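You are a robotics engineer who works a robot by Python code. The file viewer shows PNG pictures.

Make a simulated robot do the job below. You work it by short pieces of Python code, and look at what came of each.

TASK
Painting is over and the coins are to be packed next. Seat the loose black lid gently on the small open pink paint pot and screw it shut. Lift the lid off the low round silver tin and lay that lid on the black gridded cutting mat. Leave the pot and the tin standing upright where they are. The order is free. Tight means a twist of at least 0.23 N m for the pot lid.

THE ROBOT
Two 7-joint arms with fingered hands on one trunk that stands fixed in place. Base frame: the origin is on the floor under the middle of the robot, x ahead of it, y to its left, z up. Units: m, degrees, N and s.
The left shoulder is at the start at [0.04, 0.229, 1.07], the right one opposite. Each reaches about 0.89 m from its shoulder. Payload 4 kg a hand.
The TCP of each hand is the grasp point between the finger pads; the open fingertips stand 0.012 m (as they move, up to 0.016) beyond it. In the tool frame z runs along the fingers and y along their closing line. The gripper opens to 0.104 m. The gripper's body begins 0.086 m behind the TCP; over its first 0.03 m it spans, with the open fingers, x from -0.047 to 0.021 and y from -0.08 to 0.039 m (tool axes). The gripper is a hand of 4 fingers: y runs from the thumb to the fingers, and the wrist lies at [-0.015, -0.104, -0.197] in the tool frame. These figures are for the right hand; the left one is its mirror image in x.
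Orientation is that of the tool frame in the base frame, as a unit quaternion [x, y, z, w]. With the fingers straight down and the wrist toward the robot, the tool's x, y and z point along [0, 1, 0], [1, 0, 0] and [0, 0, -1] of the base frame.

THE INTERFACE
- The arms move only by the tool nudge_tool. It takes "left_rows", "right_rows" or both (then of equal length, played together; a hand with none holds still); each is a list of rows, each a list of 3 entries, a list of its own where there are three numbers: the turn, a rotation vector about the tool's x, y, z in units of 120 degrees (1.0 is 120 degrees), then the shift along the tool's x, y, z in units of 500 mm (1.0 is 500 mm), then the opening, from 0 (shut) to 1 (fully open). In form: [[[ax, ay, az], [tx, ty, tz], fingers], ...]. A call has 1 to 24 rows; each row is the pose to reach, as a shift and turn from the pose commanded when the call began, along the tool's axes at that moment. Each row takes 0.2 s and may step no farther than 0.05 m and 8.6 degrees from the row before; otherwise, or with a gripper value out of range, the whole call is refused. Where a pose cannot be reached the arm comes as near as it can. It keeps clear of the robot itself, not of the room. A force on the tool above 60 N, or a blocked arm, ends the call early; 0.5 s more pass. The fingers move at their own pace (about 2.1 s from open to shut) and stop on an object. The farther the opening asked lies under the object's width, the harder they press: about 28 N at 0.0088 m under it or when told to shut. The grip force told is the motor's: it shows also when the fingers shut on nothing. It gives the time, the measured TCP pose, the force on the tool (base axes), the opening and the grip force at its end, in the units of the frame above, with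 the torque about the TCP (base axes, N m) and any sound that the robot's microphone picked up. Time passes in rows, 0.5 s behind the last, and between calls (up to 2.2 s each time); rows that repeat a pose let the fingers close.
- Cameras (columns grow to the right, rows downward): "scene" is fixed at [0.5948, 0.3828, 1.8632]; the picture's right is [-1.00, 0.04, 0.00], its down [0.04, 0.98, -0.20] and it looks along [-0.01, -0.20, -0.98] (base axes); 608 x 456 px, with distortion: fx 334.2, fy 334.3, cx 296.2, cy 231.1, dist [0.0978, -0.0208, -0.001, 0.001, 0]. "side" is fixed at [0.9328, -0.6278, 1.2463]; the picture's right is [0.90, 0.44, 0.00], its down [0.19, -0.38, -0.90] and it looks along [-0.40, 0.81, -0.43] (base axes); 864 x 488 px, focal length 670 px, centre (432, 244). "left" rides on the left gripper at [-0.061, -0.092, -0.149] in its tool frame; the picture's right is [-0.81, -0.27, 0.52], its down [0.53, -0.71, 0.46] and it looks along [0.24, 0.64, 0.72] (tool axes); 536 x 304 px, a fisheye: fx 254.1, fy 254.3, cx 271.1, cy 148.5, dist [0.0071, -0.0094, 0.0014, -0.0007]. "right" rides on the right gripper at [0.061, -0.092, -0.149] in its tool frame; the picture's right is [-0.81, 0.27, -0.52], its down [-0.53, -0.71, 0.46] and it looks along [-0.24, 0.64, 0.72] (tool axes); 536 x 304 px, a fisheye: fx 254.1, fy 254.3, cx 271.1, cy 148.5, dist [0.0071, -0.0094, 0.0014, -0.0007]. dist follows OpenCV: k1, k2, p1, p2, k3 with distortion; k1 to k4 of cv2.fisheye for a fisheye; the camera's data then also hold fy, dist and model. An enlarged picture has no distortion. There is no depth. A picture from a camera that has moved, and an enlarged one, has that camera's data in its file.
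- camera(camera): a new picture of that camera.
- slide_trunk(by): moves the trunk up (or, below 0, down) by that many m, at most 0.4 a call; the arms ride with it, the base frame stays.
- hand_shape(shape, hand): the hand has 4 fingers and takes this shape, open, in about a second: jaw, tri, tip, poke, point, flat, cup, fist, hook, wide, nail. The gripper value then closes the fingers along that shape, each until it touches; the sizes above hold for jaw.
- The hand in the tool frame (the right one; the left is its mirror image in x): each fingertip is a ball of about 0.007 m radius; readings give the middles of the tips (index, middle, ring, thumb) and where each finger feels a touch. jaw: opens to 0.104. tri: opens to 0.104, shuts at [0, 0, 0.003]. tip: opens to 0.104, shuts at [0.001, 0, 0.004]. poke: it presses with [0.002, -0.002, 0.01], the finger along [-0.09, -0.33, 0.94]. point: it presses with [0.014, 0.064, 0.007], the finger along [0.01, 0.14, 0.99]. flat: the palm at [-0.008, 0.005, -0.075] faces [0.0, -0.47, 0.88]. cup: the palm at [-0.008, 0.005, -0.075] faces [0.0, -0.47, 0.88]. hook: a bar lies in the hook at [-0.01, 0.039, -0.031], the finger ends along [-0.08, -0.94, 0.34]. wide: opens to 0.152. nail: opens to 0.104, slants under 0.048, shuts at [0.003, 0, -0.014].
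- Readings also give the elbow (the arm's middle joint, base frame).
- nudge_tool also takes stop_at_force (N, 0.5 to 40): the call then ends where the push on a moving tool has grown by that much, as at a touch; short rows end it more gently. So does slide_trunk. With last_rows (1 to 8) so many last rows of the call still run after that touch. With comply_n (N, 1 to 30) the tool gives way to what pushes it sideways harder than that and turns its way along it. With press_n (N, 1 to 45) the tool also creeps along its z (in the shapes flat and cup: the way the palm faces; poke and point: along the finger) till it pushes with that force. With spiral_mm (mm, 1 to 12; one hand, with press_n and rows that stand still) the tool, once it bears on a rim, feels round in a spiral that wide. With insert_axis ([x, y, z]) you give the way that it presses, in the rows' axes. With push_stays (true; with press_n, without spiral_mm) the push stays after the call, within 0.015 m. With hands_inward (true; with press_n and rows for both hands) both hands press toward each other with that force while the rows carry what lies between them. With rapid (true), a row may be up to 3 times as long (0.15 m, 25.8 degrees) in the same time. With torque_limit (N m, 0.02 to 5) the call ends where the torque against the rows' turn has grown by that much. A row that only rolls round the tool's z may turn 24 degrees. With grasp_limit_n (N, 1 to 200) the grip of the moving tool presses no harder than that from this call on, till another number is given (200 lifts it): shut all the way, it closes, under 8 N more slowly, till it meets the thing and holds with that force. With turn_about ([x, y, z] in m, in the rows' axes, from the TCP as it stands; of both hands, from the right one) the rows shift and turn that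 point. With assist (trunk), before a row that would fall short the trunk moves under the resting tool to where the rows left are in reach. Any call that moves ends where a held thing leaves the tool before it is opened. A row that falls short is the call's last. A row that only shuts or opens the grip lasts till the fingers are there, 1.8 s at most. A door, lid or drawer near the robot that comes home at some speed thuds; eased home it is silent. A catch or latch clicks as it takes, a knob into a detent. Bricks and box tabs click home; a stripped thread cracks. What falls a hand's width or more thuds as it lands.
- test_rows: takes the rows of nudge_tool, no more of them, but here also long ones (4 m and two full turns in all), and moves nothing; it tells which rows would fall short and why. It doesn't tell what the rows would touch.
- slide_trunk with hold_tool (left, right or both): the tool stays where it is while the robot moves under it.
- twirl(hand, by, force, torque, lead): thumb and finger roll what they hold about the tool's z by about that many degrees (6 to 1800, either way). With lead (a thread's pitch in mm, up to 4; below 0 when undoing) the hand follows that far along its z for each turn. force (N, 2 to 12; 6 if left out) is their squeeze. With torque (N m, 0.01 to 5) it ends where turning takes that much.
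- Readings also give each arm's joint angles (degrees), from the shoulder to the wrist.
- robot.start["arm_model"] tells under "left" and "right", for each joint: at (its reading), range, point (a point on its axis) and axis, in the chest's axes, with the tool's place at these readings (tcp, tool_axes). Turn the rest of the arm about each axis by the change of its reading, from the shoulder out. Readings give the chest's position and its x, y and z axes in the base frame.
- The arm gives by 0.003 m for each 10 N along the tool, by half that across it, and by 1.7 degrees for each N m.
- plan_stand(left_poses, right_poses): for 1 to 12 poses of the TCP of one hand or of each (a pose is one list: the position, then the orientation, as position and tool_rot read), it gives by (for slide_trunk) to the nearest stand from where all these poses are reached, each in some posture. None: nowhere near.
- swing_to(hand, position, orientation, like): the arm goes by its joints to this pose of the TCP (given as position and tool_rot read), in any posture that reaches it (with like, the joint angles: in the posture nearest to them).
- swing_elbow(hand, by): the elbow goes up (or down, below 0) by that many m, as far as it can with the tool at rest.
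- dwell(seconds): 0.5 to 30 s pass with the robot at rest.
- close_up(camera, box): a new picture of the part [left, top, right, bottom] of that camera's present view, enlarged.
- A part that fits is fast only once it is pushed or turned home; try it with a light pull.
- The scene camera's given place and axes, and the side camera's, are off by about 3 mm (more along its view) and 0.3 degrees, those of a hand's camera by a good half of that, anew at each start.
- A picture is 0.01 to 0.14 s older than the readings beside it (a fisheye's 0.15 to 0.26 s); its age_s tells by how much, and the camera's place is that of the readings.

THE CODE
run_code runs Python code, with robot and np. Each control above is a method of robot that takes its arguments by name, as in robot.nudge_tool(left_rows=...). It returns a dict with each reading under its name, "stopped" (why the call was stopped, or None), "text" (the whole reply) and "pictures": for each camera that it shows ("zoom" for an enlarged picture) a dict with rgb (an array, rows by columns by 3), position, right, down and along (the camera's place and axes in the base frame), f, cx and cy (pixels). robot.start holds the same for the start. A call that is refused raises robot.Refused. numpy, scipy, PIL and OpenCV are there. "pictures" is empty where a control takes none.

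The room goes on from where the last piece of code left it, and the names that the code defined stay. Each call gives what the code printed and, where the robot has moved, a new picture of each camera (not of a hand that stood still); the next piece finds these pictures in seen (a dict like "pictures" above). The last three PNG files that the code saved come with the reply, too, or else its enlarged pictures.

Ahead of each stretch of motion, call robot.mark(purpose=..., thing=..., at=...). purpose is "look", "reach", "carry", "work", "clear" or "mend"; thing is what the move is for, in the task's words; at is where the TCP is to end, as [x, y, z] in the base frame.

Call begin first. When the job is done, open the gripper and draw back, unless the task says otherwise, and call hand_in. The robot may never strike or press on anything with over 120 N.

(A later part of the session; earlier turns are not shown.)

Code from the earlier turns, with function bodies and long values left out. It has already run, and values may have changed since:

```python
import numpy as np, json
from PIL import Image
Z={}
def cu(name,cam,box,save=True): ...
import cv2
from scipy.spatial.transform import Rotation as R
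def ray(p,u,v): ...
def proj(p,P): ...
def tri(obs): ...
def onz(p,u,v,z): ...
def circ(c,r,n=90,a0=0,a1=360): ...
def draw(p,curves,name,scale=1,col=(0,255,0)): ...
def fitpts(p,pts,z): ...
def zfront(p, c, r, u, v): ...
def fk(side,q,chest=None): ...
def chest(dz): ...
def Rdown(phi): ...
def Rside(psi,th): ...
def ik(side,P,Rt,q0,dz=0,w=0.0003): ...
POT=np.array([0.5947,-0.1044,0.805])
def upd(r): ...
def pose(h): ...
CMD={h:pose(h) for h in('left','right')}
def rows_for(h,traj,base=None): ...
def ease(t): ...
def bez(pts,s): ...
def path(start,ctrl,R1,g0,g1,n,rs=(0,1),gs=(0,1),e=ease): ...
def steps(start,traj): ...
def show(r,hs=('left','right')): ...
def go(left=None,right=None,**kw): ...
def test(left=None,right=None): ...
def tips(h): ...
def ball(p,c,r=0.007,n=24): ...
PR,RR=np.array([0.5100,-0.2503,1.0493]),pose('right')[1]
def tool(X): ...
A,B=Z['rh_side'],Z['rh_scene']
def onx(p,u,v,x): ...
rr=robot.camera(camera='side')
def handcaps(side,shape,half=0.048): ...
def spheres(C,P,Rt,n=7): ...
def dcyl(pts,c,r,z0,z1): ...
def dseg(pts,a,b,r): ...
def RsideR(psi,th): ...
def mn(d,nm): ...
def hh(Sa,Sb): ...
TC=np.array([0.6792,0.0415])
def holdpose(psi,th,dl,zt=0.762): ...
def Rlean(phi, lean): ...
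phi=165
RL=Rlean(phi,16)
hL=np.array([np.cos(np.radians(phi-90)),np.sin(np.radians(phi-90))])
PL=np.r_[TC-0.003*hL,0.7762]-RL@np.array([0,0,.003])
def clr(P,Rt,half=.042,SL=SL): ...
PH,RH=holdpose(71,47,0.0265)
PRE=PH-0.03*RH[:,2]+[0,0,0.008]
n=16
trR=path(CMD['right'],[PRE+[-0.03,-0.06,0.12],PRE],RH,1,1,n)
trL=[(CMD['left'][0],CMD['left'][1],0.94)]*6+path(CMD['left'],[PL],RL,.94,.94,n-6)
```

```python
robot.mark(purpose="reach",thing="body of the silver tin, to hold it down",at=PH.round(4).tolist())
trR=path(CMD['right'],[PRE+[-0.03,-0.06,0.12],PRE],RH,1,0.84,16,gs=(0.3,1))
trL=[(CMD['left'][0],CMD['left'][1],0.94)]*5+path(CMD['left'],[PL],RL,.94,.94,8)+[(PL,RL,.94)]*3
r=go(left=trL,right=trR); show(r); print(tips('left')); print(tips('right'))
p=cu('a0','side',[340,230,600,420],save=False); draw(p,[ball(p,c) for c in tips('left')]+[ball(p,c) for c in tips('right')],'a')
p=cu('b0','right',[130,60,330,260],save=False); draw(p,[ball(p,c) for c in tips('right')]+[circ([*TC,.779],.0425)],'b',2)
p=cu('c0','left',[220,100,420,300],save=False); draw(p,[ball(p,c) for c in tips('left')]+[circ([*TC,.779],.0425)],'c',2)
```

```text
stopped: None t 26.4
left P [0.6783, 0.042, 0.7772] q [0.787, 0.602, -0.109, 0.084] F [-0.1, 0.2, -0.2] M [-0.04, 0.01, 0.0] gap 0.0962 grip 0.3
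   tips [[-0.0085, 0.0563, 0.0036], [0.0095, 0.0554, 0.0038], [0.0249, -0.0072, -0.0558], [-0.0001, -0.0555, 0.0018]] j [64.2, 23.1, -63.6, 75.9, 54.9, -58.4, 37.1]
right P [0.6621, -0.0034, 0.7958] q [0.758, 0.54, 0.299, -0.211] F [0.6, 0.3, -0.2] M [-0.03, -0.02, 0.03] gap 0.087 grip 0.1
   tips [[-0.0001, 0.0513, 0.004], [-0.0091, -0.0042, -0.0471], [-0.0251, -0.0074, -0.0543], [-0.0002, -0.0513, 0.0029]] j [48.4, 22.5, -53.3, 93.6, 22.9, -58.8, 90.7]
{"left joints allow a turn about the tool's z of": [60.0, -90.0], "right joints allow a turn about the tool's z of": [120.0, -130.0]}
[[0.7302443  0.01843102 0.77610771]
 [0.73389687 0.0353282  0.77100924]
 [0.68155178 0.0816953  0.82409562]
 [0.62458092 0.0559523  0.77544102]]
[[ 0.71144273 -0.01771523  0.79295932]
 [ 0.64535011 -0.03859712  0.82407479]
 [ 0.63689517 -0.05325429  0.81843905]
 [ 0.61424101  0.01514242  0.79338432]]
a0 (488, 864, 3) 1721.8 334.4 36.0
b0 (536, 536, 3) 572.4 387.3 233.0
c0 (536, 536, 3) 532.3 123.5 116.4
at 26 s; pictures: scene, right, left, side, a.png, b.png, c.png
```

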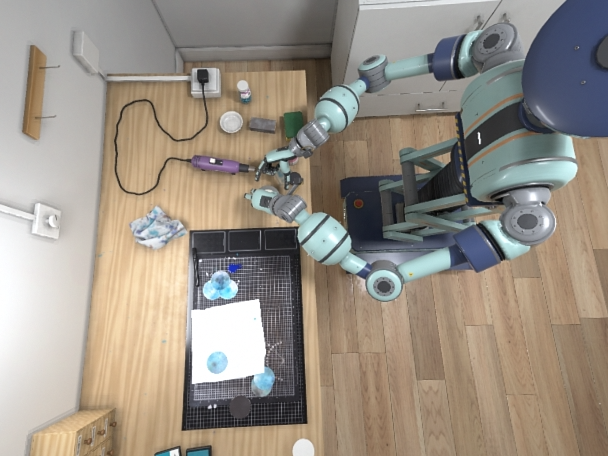

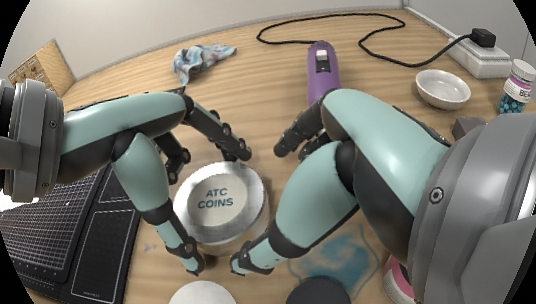

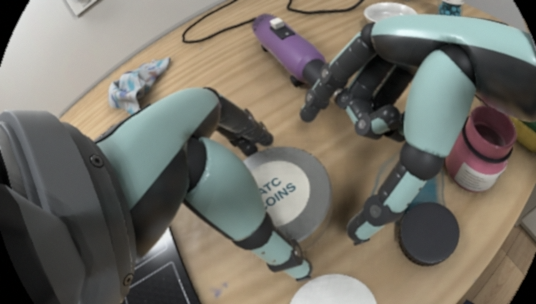

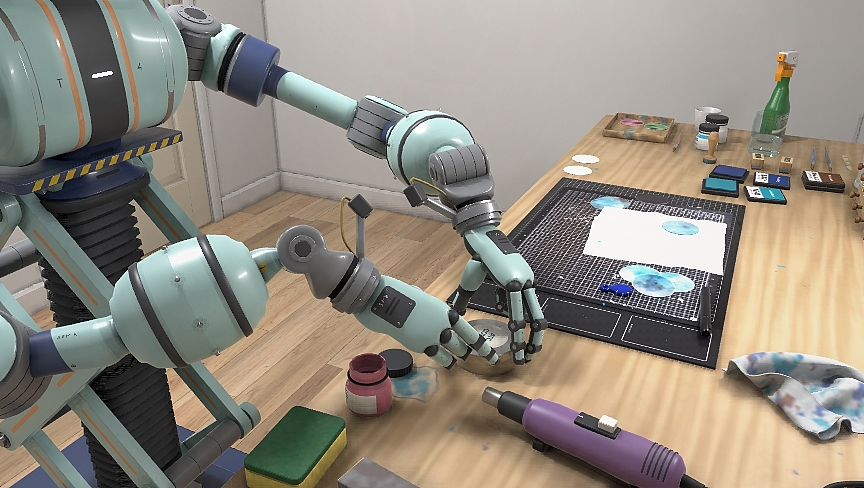

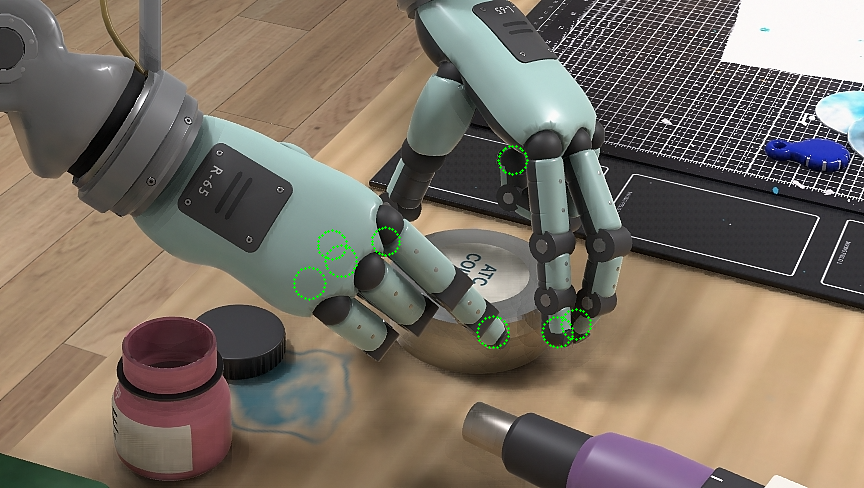

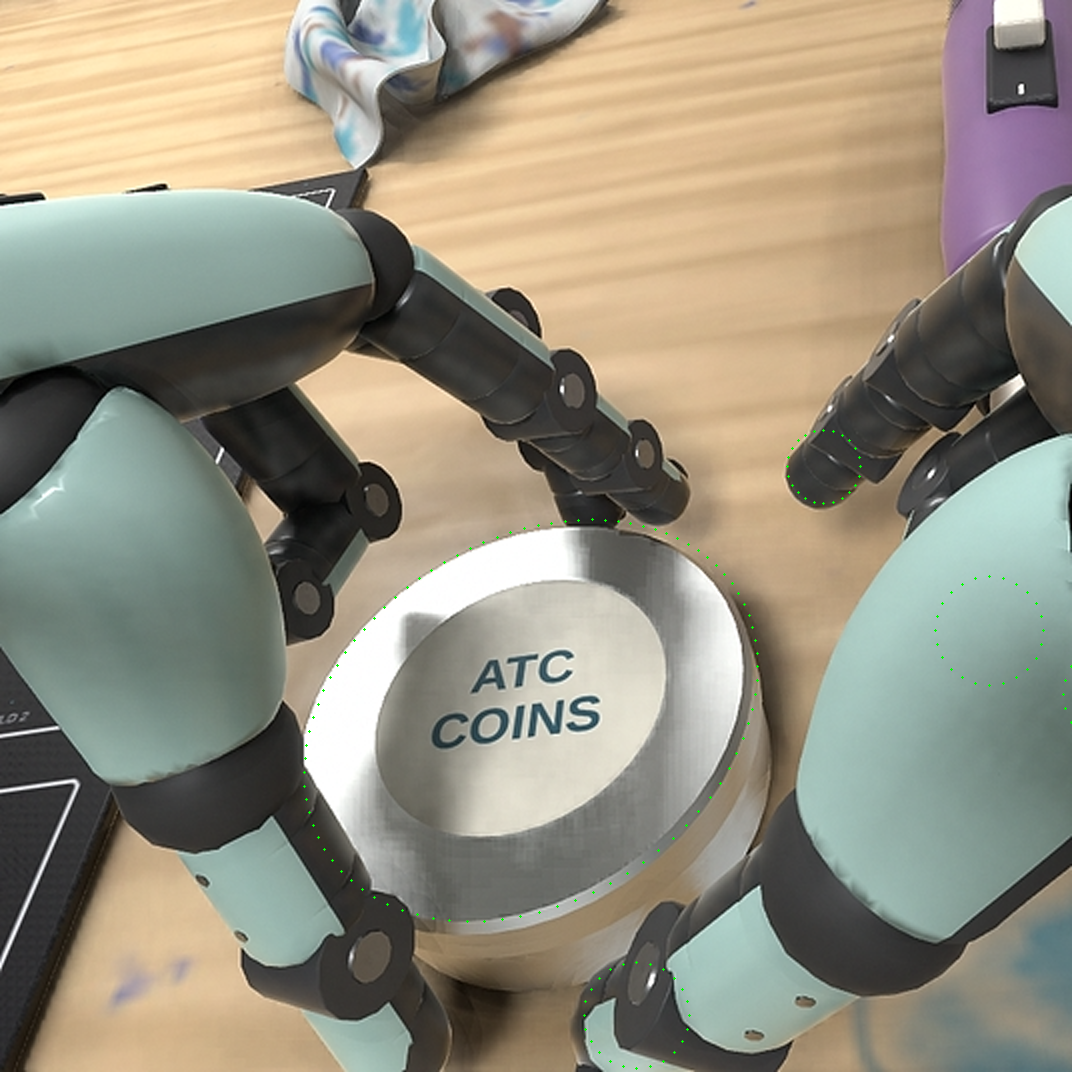

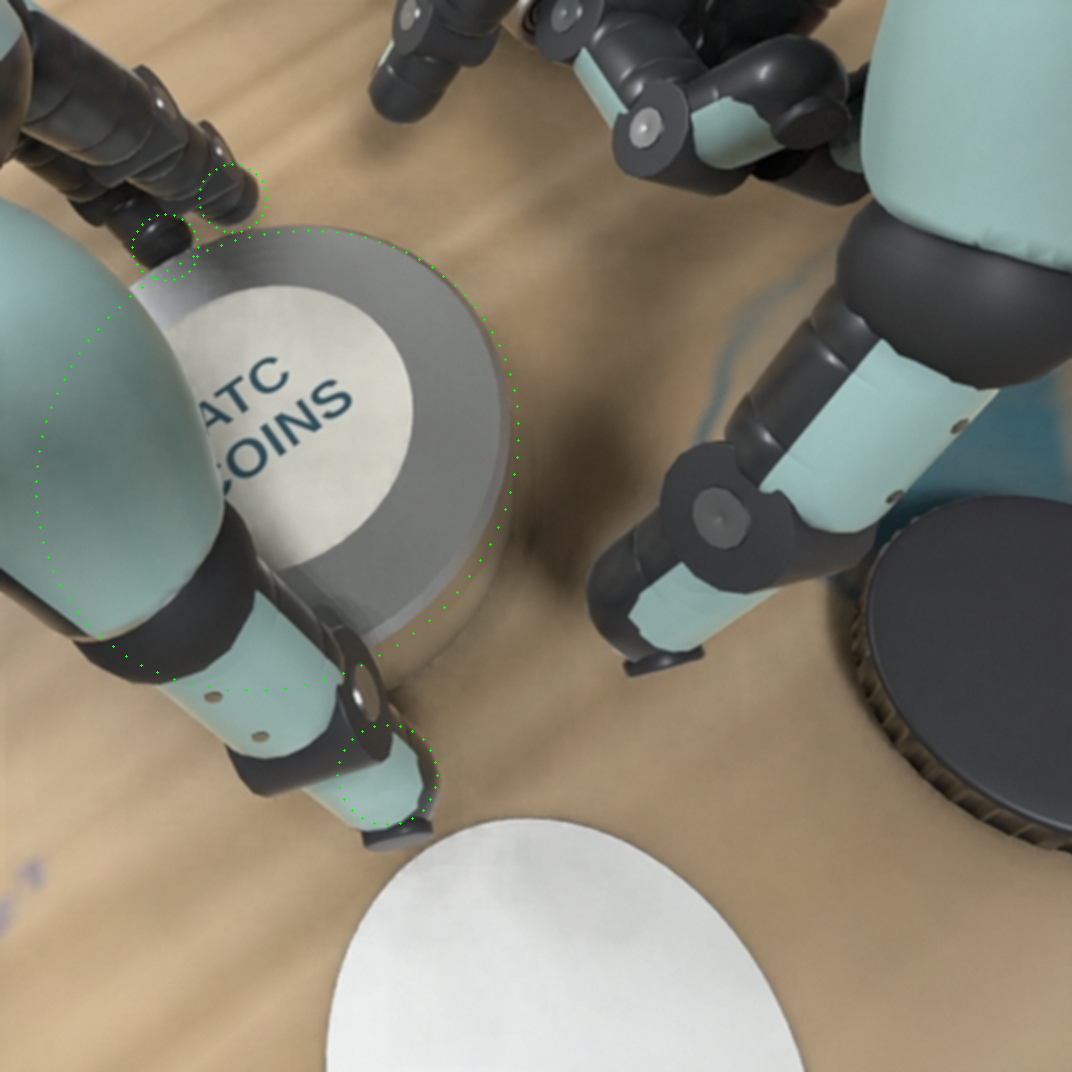

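```python
PR,RR=CMD['right'][0]+[-0.0004,0.0006,0.0005],pose('right')[1]; print(CMD['right'][0],CMD['left'][0])
C=Z['c0']
print('DIP hub',onx(C,323,64,0.0),'PIP hub',onx(C,283,7,0.001),'mtip',onx(C,402,38,-0.009),'itip',onx(C,201,46,0),'ttip',onx(C,315,297,0))
print('DIP hub tri',tool(tri([(C,323,64),(Z['b0'],466,240)])[0]),tri([(C,323,64),(Z['b0'],466,240)])[1],'PIP hub tri',tool(tri([(C,283,7),(Z['b0'],466,240)])[0]),tri([(C,283,7),(Z['b0'],466,240)])[1])
p=cu('c1','left',[290,50,440,200],save=False); draw(p,[ball(p,c) for c in tips('right')],'c',2)
p=cu('b1','scene',[236,135,336,215],save=False); draw(p,[ball(p,c) for c in tips('right')],'b',2)
```

```text
[ 0.66324522 -0.00483603  0.79413467] [0.67863756 0.03940096 0.77908379]
DIP hub [ 0.      0.0048 -0.0306] PIP hub [ 0.001   0.0312 -0.0305] mtip [-0.009  -0.0012 -0.0484] itip [-0.      0.0546  0.0066] ttip [ 0.     -0.0468  0.0072]
DIP hub tri [-0.0024  0.0153 -0.033 ] [0.0085, 0.0085] PIP hub tri [-0.005   0.0349 -0.0272] [0.002, 0.002]
c1 (536, 536, 3) 705.0 -52.8 353.8
b1 (454, 608, 3) 1916.3 362.0 546.1
at 26 s; pictures: c.png, b.png
```

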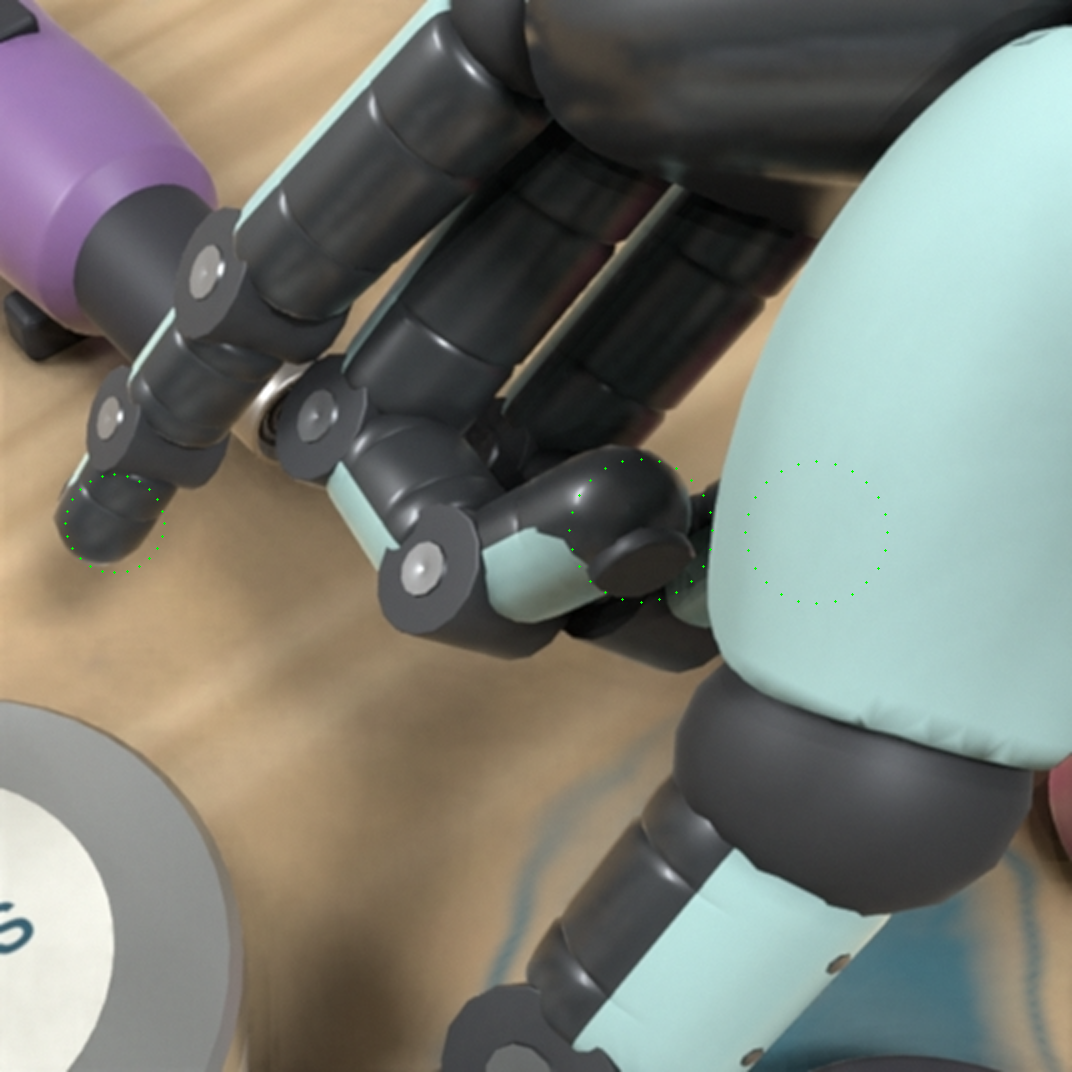

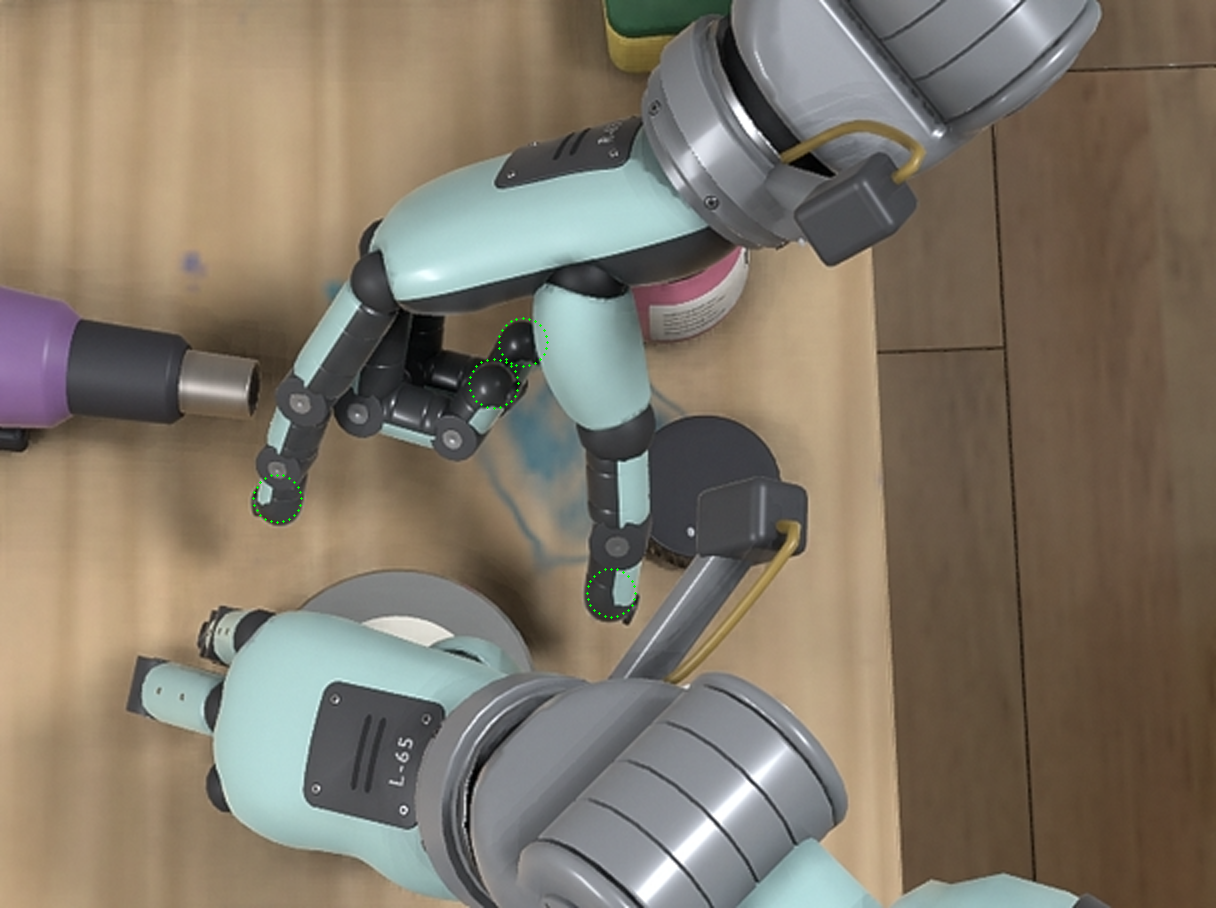

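```python
OFFL=np.array([-0.001,0.002,-0.0012]); OFFR=np.array([-0.0005,0.0007,0.0008])
PH,RH=holdpose(71,47,0.0238,0.7615); PH=PH-RH@np.array([0,0,.0013])
PL2=PL-OFFL+[0,0,-0.0004]
trR=path(CMD['right'],[PH-OFFR+[-0.002,-0.006,0.012],PH-OFFR],RH,0.84,0.80,6)
trL=[(PL2,RL,0.94)]+[(PL2,RL,0.0)]*5
r=go(left=trL,right=trR,grasp_limit_n=20); show(r); print(tips('left')); print(tips('right')); print(PH,PL)
p=cu('a0','side',[340,270,580,420],save=False); draw(p,[ball(p,c) for c in tips('left')]+[ball(p,c) for c in tips('right')],'a')
p=cu('b0','right',[150,100,350,300],save=False); draw(p,[ball(p,c) for c in tips('right')]+[circ([*TC,.779],.0425)],'b',2)
p=cu('c0','left',[220,100,420,300],save=False); draw(p,[circ([*TC,.779],.0425)],'c',2)
```

```text
stopped: None t 28.1
left P [0.6794, 0.0399, 0.7775] q [0.787, 0.602, -0.109, 0.084] F [-0.1, 0.4, 0.0] M [-0.01, -0.03, 0.0] gap 0.0833 grip 20.0
   tips [[-0.0093, 0.0462, 0.0034], [0.0095, 0.0486, 0.0042], [0.0253, -0.0067, -0.0618], [-0.0007, -0.0471, 0.0027]] j [64.3, 22.8, -63.6, 75.6, 54.8, -58.4, 37.1]
right P [0.6681, 0.0158, 0.7653] q [0.758, 0.54, 0.299, -0.212] F [0.6, -0.3, -0.7] M [0.0, -0.02, -0.02] gap 0.0843 grip 0.0
   tips [[0.0001, 0.0491, 0.0039], [-0.0091, -0.0042, -0.0471], [-0.0251, -0.0074, -0.0543], [-0.0008, -0.0502, 0.0026]] j [47.0, 18.6, -54.3, 87.9, 19.5, -55.1, 90.8]
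{'left_touch': [[-0.0075, 0.0431, 0.0037], [0.008, 0.0443, 0.0045], None, [0.0009, -0.0436, 0.0015]], "left joints allow a turn about the tool's z of": [60.0, -90.0], "right joints allow a turn about the tool's z of": [110.0, -120.0]}
[[0.72140854 0.01828302 0.77680825]
 [0.72840553 0.0349018  0.77091772]
 [0.68365743 0.08141552 0.83006002]
 [0.63357387 0.05086074 0.77504682]]
[[ 0.71539457  0.0023125   0.76259053]
 [ 0.65140168 -0.01944995  0.79353946]
 [ 0.6429494  -0.03410361  0.78789064]
 [ 0.6210565   0.03334932  0.76277605]]
[0.67049672 0.01622384 0.76464482] [0.67863756 0.03940096 0.77908379]
a0 (488, 864, 3) 2181.0 340.9 -84.6
b0 (536, 536, 3) 556.9 331.6 118.5
c0 (536, 536, 3) 532.3 123.5 116.4
at 28 s; pictures: scene, right, left, side, a.png, b.png, c.png
```

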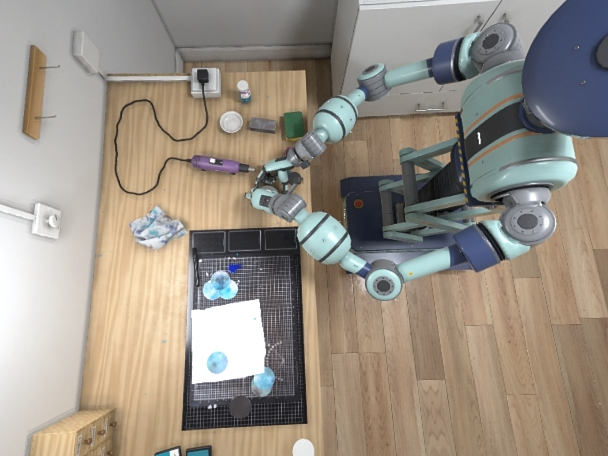

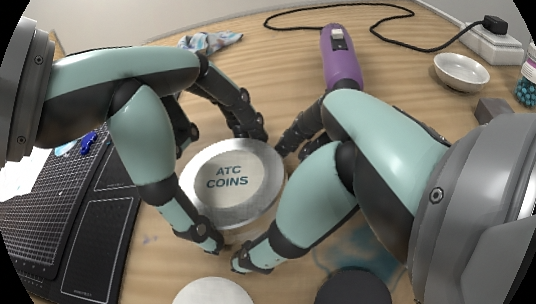

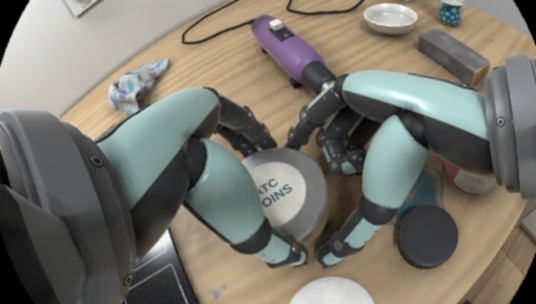

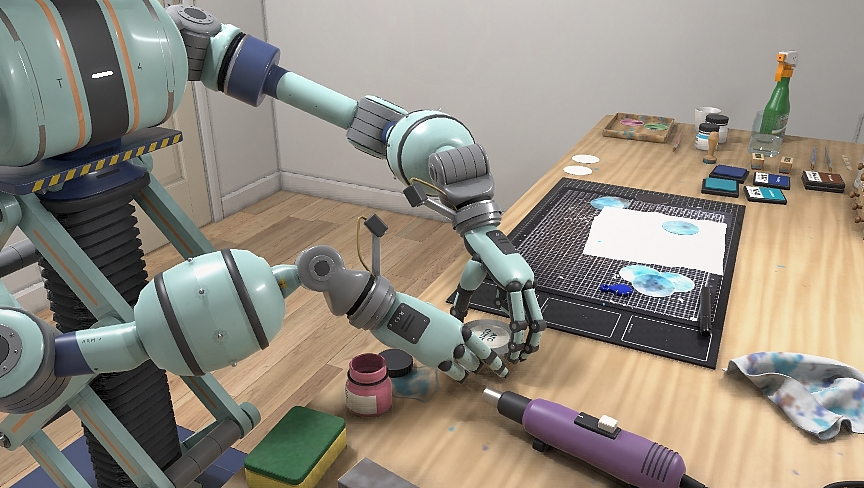

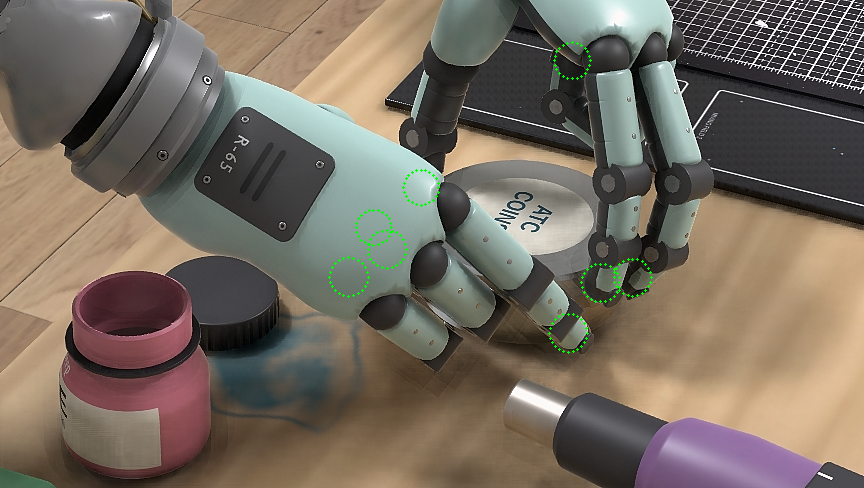

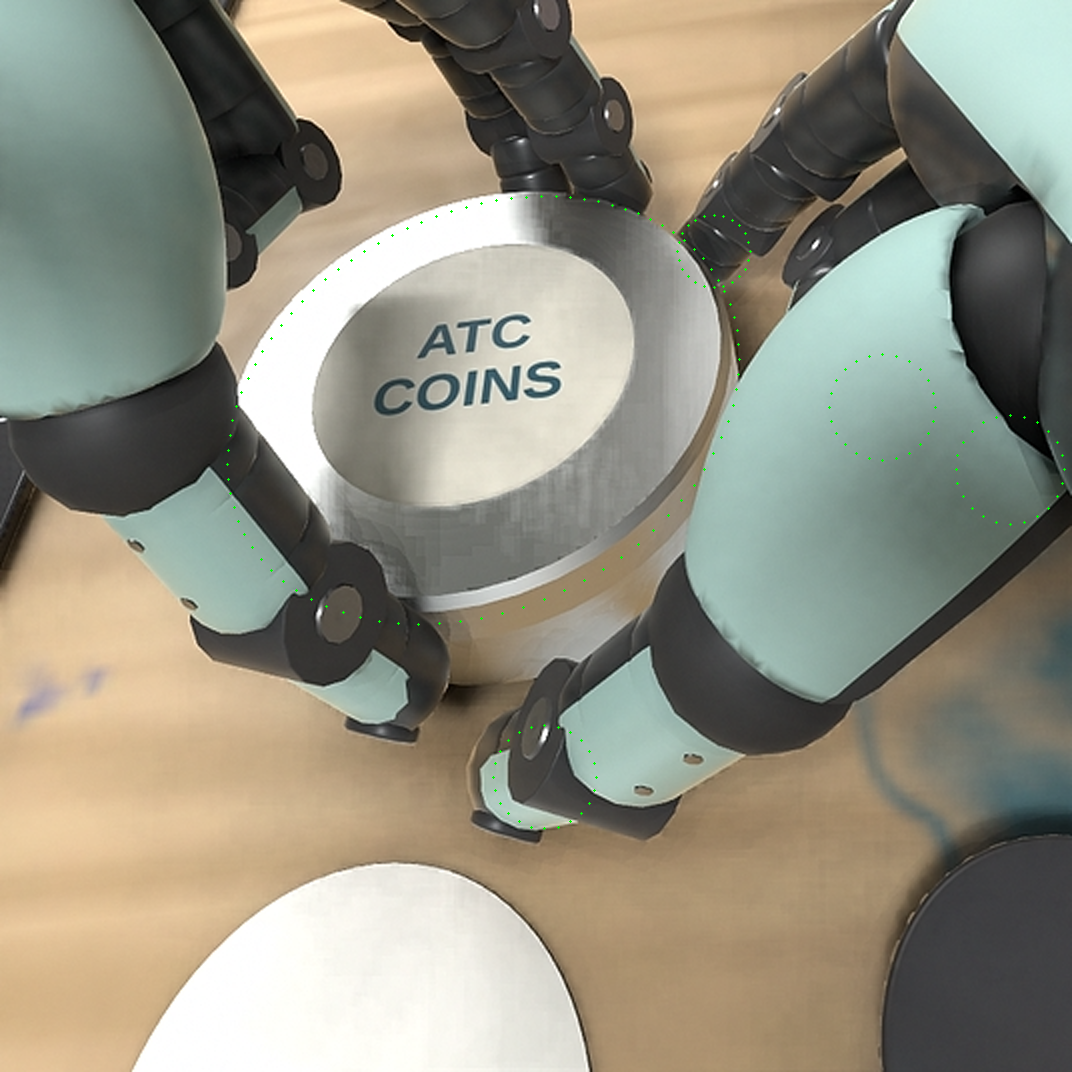

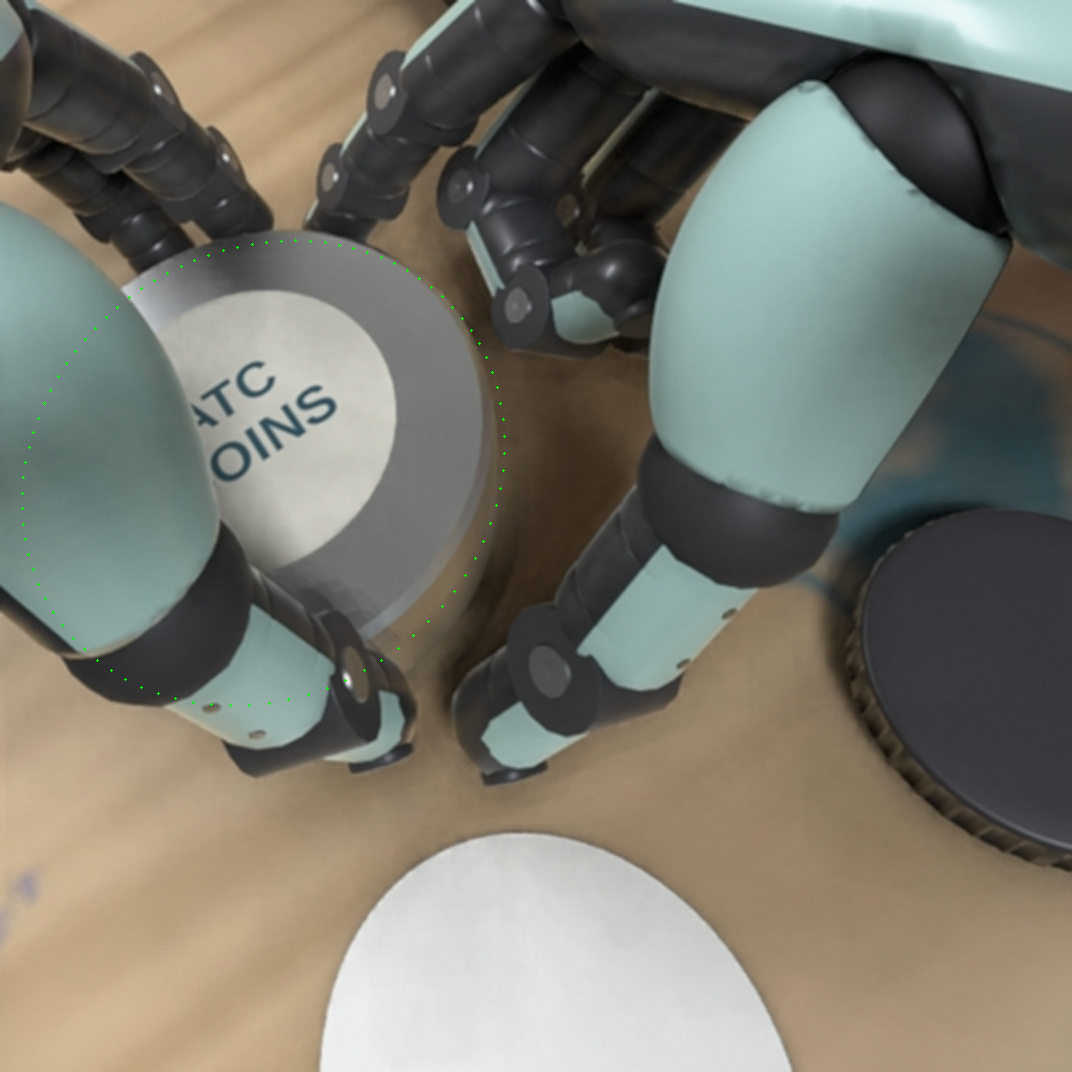

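```python
P1=CMD['right'][0]+[0.0045,0.0018,-0.001]
tr=path(CMD['right'],[P1],RH,0.80,0.78,2)+[(P1,RH,0.0)]
r=go(right=tr,grasp_limit_n=14); show(r); print(tips('left')); print(tips('right'))
p=cu('b0','right',[150,100,350,300],save=False); draw(p,[circ([*TC,.779],.0425)],'b',2)
p=cu('c0','left',[220,100,420,300],save=False); draw(p,[circ([*TC,.779],.0425)],'c',2)
```

```text
stopped: None t 29.7
left P [0.6801, 0.0405, 0.7791] q [0.786, 0.603, -0.109, 0.084] F [0.9, 4.5, 1.3] M [-0.05, 0.0, -0.01] gap 0.0831 grip 20.2
   tips [[-0.0093, 0.0462, 0.0034], [0.0095, 0.0486, 0.0042], [0.0254, -0.0051, -0.0656], [0.0021, -0.0473, 0.0027]] j [64.4, 22.9, -63.6, 75.6, 54.7, -58.5, 37.1]
right P [0.6756, 0.017, 0.7643] q [0.759, 0.54, 0.297, -0.211] F [-1.1, -4.4, 0.0] M [0.04, 0.01, 0.05] gap 0.0583 grip 14.1
   tips [[0.0001, 0.0341, 0.0043], [-0.0092, -0.0034, -0.0532], [-0.0254, -0.0071, -0.0618], [-0.0018, -0.037, 0.0028]] j [47.3, 18.0, -54.3, 86.5, 19.5, -54.6, 90.5]
{'left_touch': [[-0.0089, 0.0427, 0.0029], [0.0083, 0.0446, 0.004], None, [0.002, -0.0428, 0.0014]], 'right_touch': [[0.0022, 0.031, 0.0056], None, None, [0.0002, -0.0346, 0.0066]], "right joints allow a turn about the tool's z of": [100.0, -110.0]}
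[[0.72216813 0.01899977 0.77839096]
 [0.72911667 0.03563821 0.77249857]
 [0.68609887 0.0827042  0.83529029]
 [0.63474747 0.05398737 0.77590176]]
[[ 0.70879553  0.00863886  0.7612246 ]
 [ 0.65831683 -0.02236068  0.79714005]
 [ 0.64900561 -0.03790222  0.79246548]
 [ 0.64083817  0.02968211  0.76100469]]
b0 (536, 536, 3) 556.9 331.6 118.5
c0 (536, 536, 3) 532.3 123.5 116.4
at 30 s; pictures: scene, right, side, b.png, c.png
```

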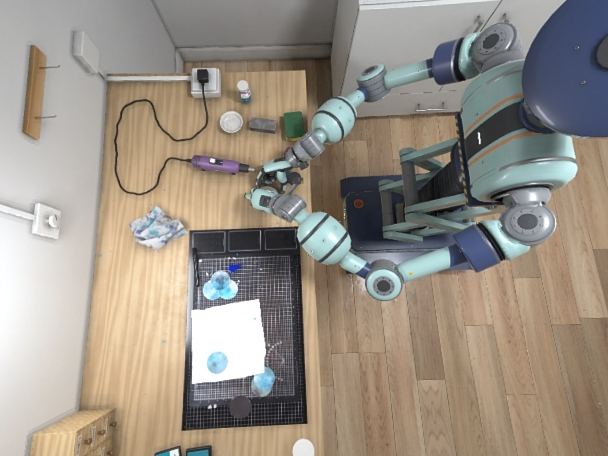

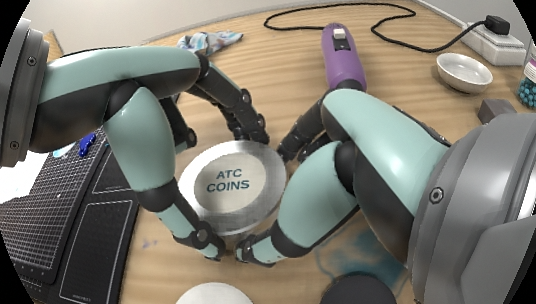

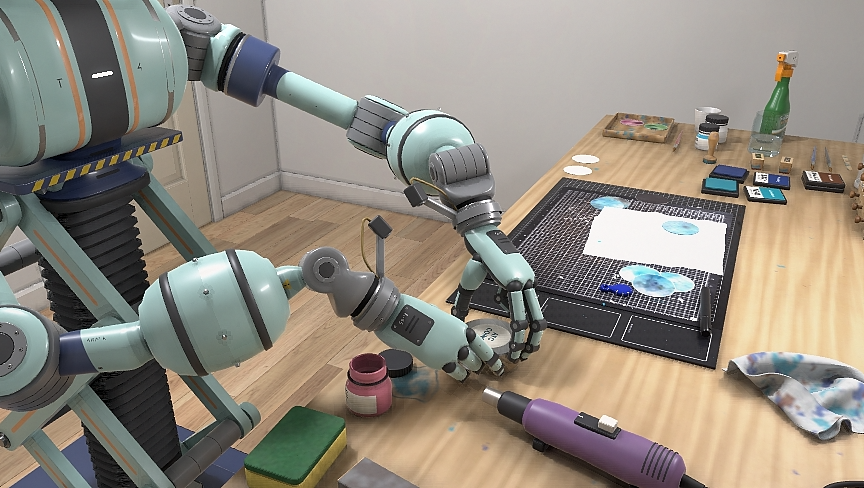

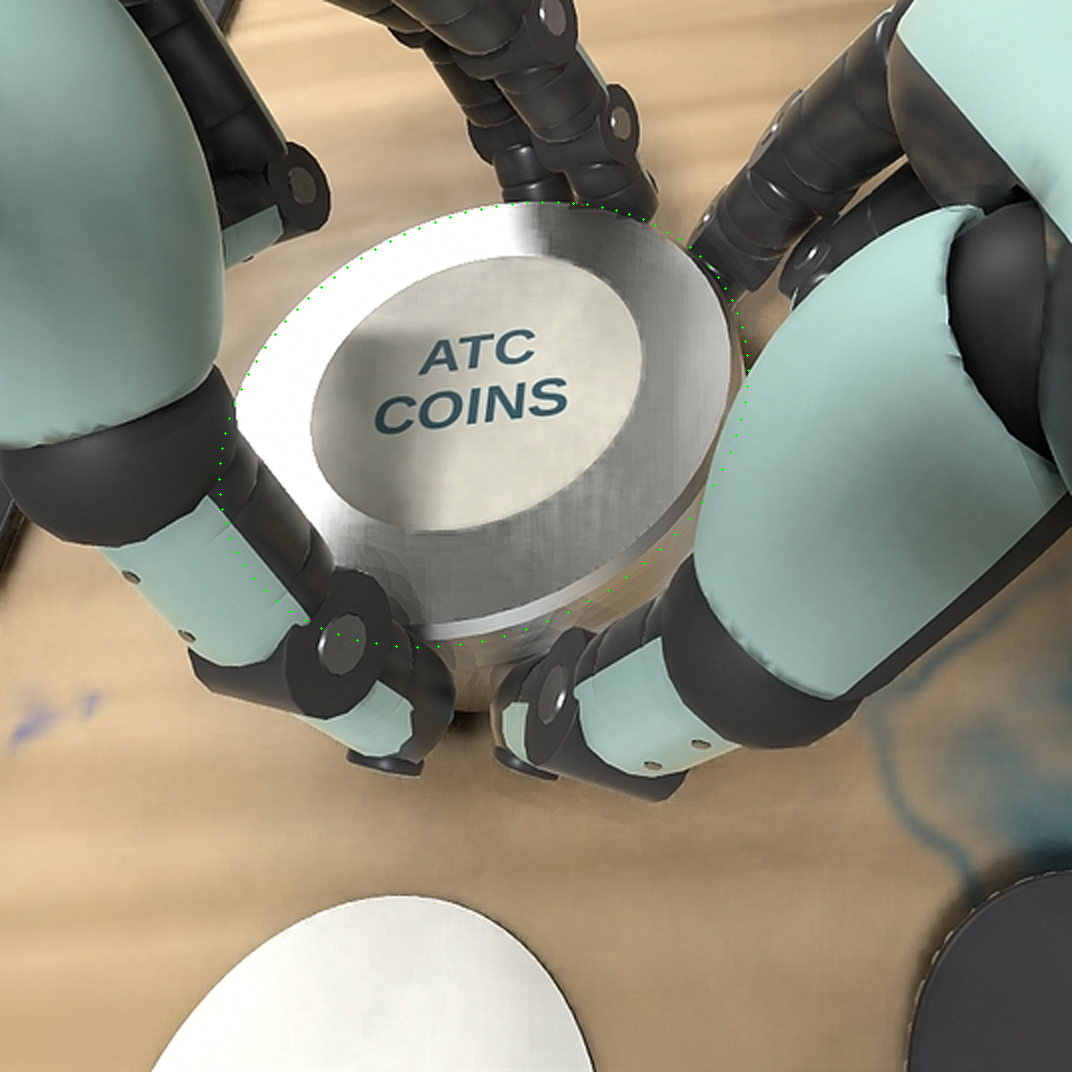

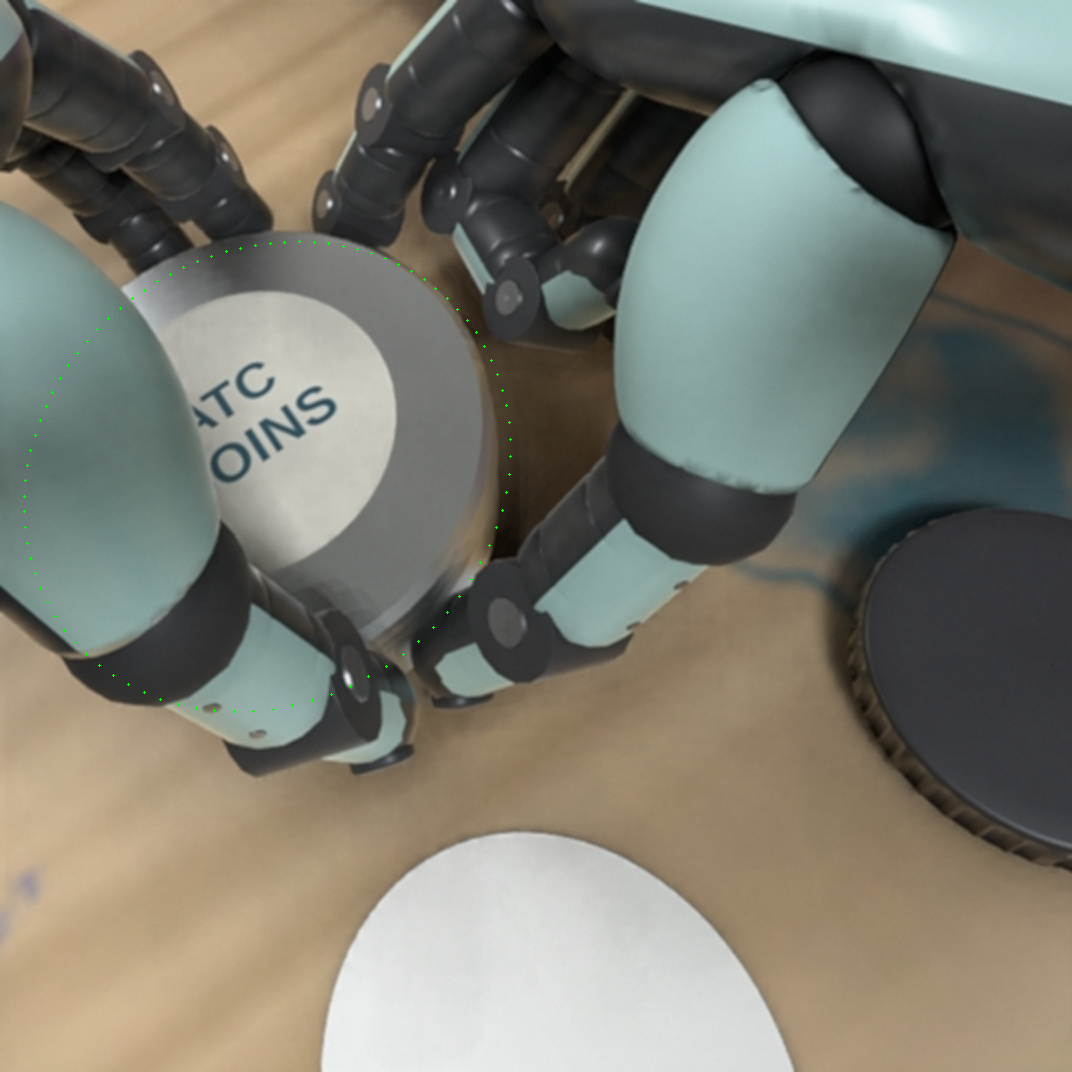

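```python
robot.mark(purpose="work",thing="lid of the silver tin",at=[0.680,0.040,0.795])
def snap(): return [robot.close_up(camera='side',box=[420,305,564,387])['pictures']['zoom']['rgb'],robot.close_up(camera='right',box=[170,130,310,270])['pictures']['zoom']['rgb']]
def pair(a,b,name='a'):
    W=lambda s:np.hstack([s[0],cv2.resize(s[1],(488,488))]); Image.fromarray(np.vstack([W(a),W(b)])).save(name+'.png')
s0=snap()
L0=CMD['left'][0].copy()
tr=[(L0+[0,0,d],RL,0) for d in (0.001,0.0025,0.004,0.005,0.006)]
r=go(left=tr); show(r); print(r['text'][:200])
s1=snap(); pair(s0,s1)
```

```text
stopped: None t 30.9
left P [0.6797, 0.0416, 0.7829] q [0.786, 0.603, -0.107, 0.084] F [1.5, 5.5, -0.8] M [0.07, -0.07, -0.06] gap 0.0825 grip 20.1
   tips [[-0.008, 0.0472, 0.0044], [0.0093, 0.0495, 0.0034], [0.0253, -0.0042, -0.0661], [0.0008, -0.0469, 0.0035]] j [64.9, 22.9, -63.4, 75.7, 55.0, -59.2, 37.0]
right P [0.6735, 0.0153, 0.7651] q [0.759, 0.54, 0.296, -0.211] F [-1.0, -5.5, 0.6] M [0.01, 0.05, 0.04] gap 0.0485 grip 14.0
   tips [[0.0003, 0.0299, 0.0042], [-0.0092, -0.0028, -0.0584], [-0.0249, -0.0046, -0.065], [-0.0005, -0.0326, 0.0024]] j [47.4, 18.2, -54.2, 86.5, 19.8, -54.6, 90.3]
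{'left_touch': [[-0.0072, 0.0429, 0.0031], [0.0088, 0.0448, 0.0045], None, [0.0016, -0.0438, -0.0003]], 'right_touch': [[0.0026, 0.026, 0.0048], None, None, [0.0009, -0.0284, 0.0043]], "left joints allow a turn about the tool's z of": [60.0, -90.0]}
clock: 30.9
left_position: [0.6797, 0.0416, 0.7829]
left_tool_rot: [0.786, 0.603, -0.107, 0.084]
left_ft_force: [1.5, 5.5, -0.8]
left_moment: [0.07, -0.07, -0.06]
left_finger_gap: 0.0825
left_finger_f
at 31 s; pictures: scene, right, left, side, a.png
```

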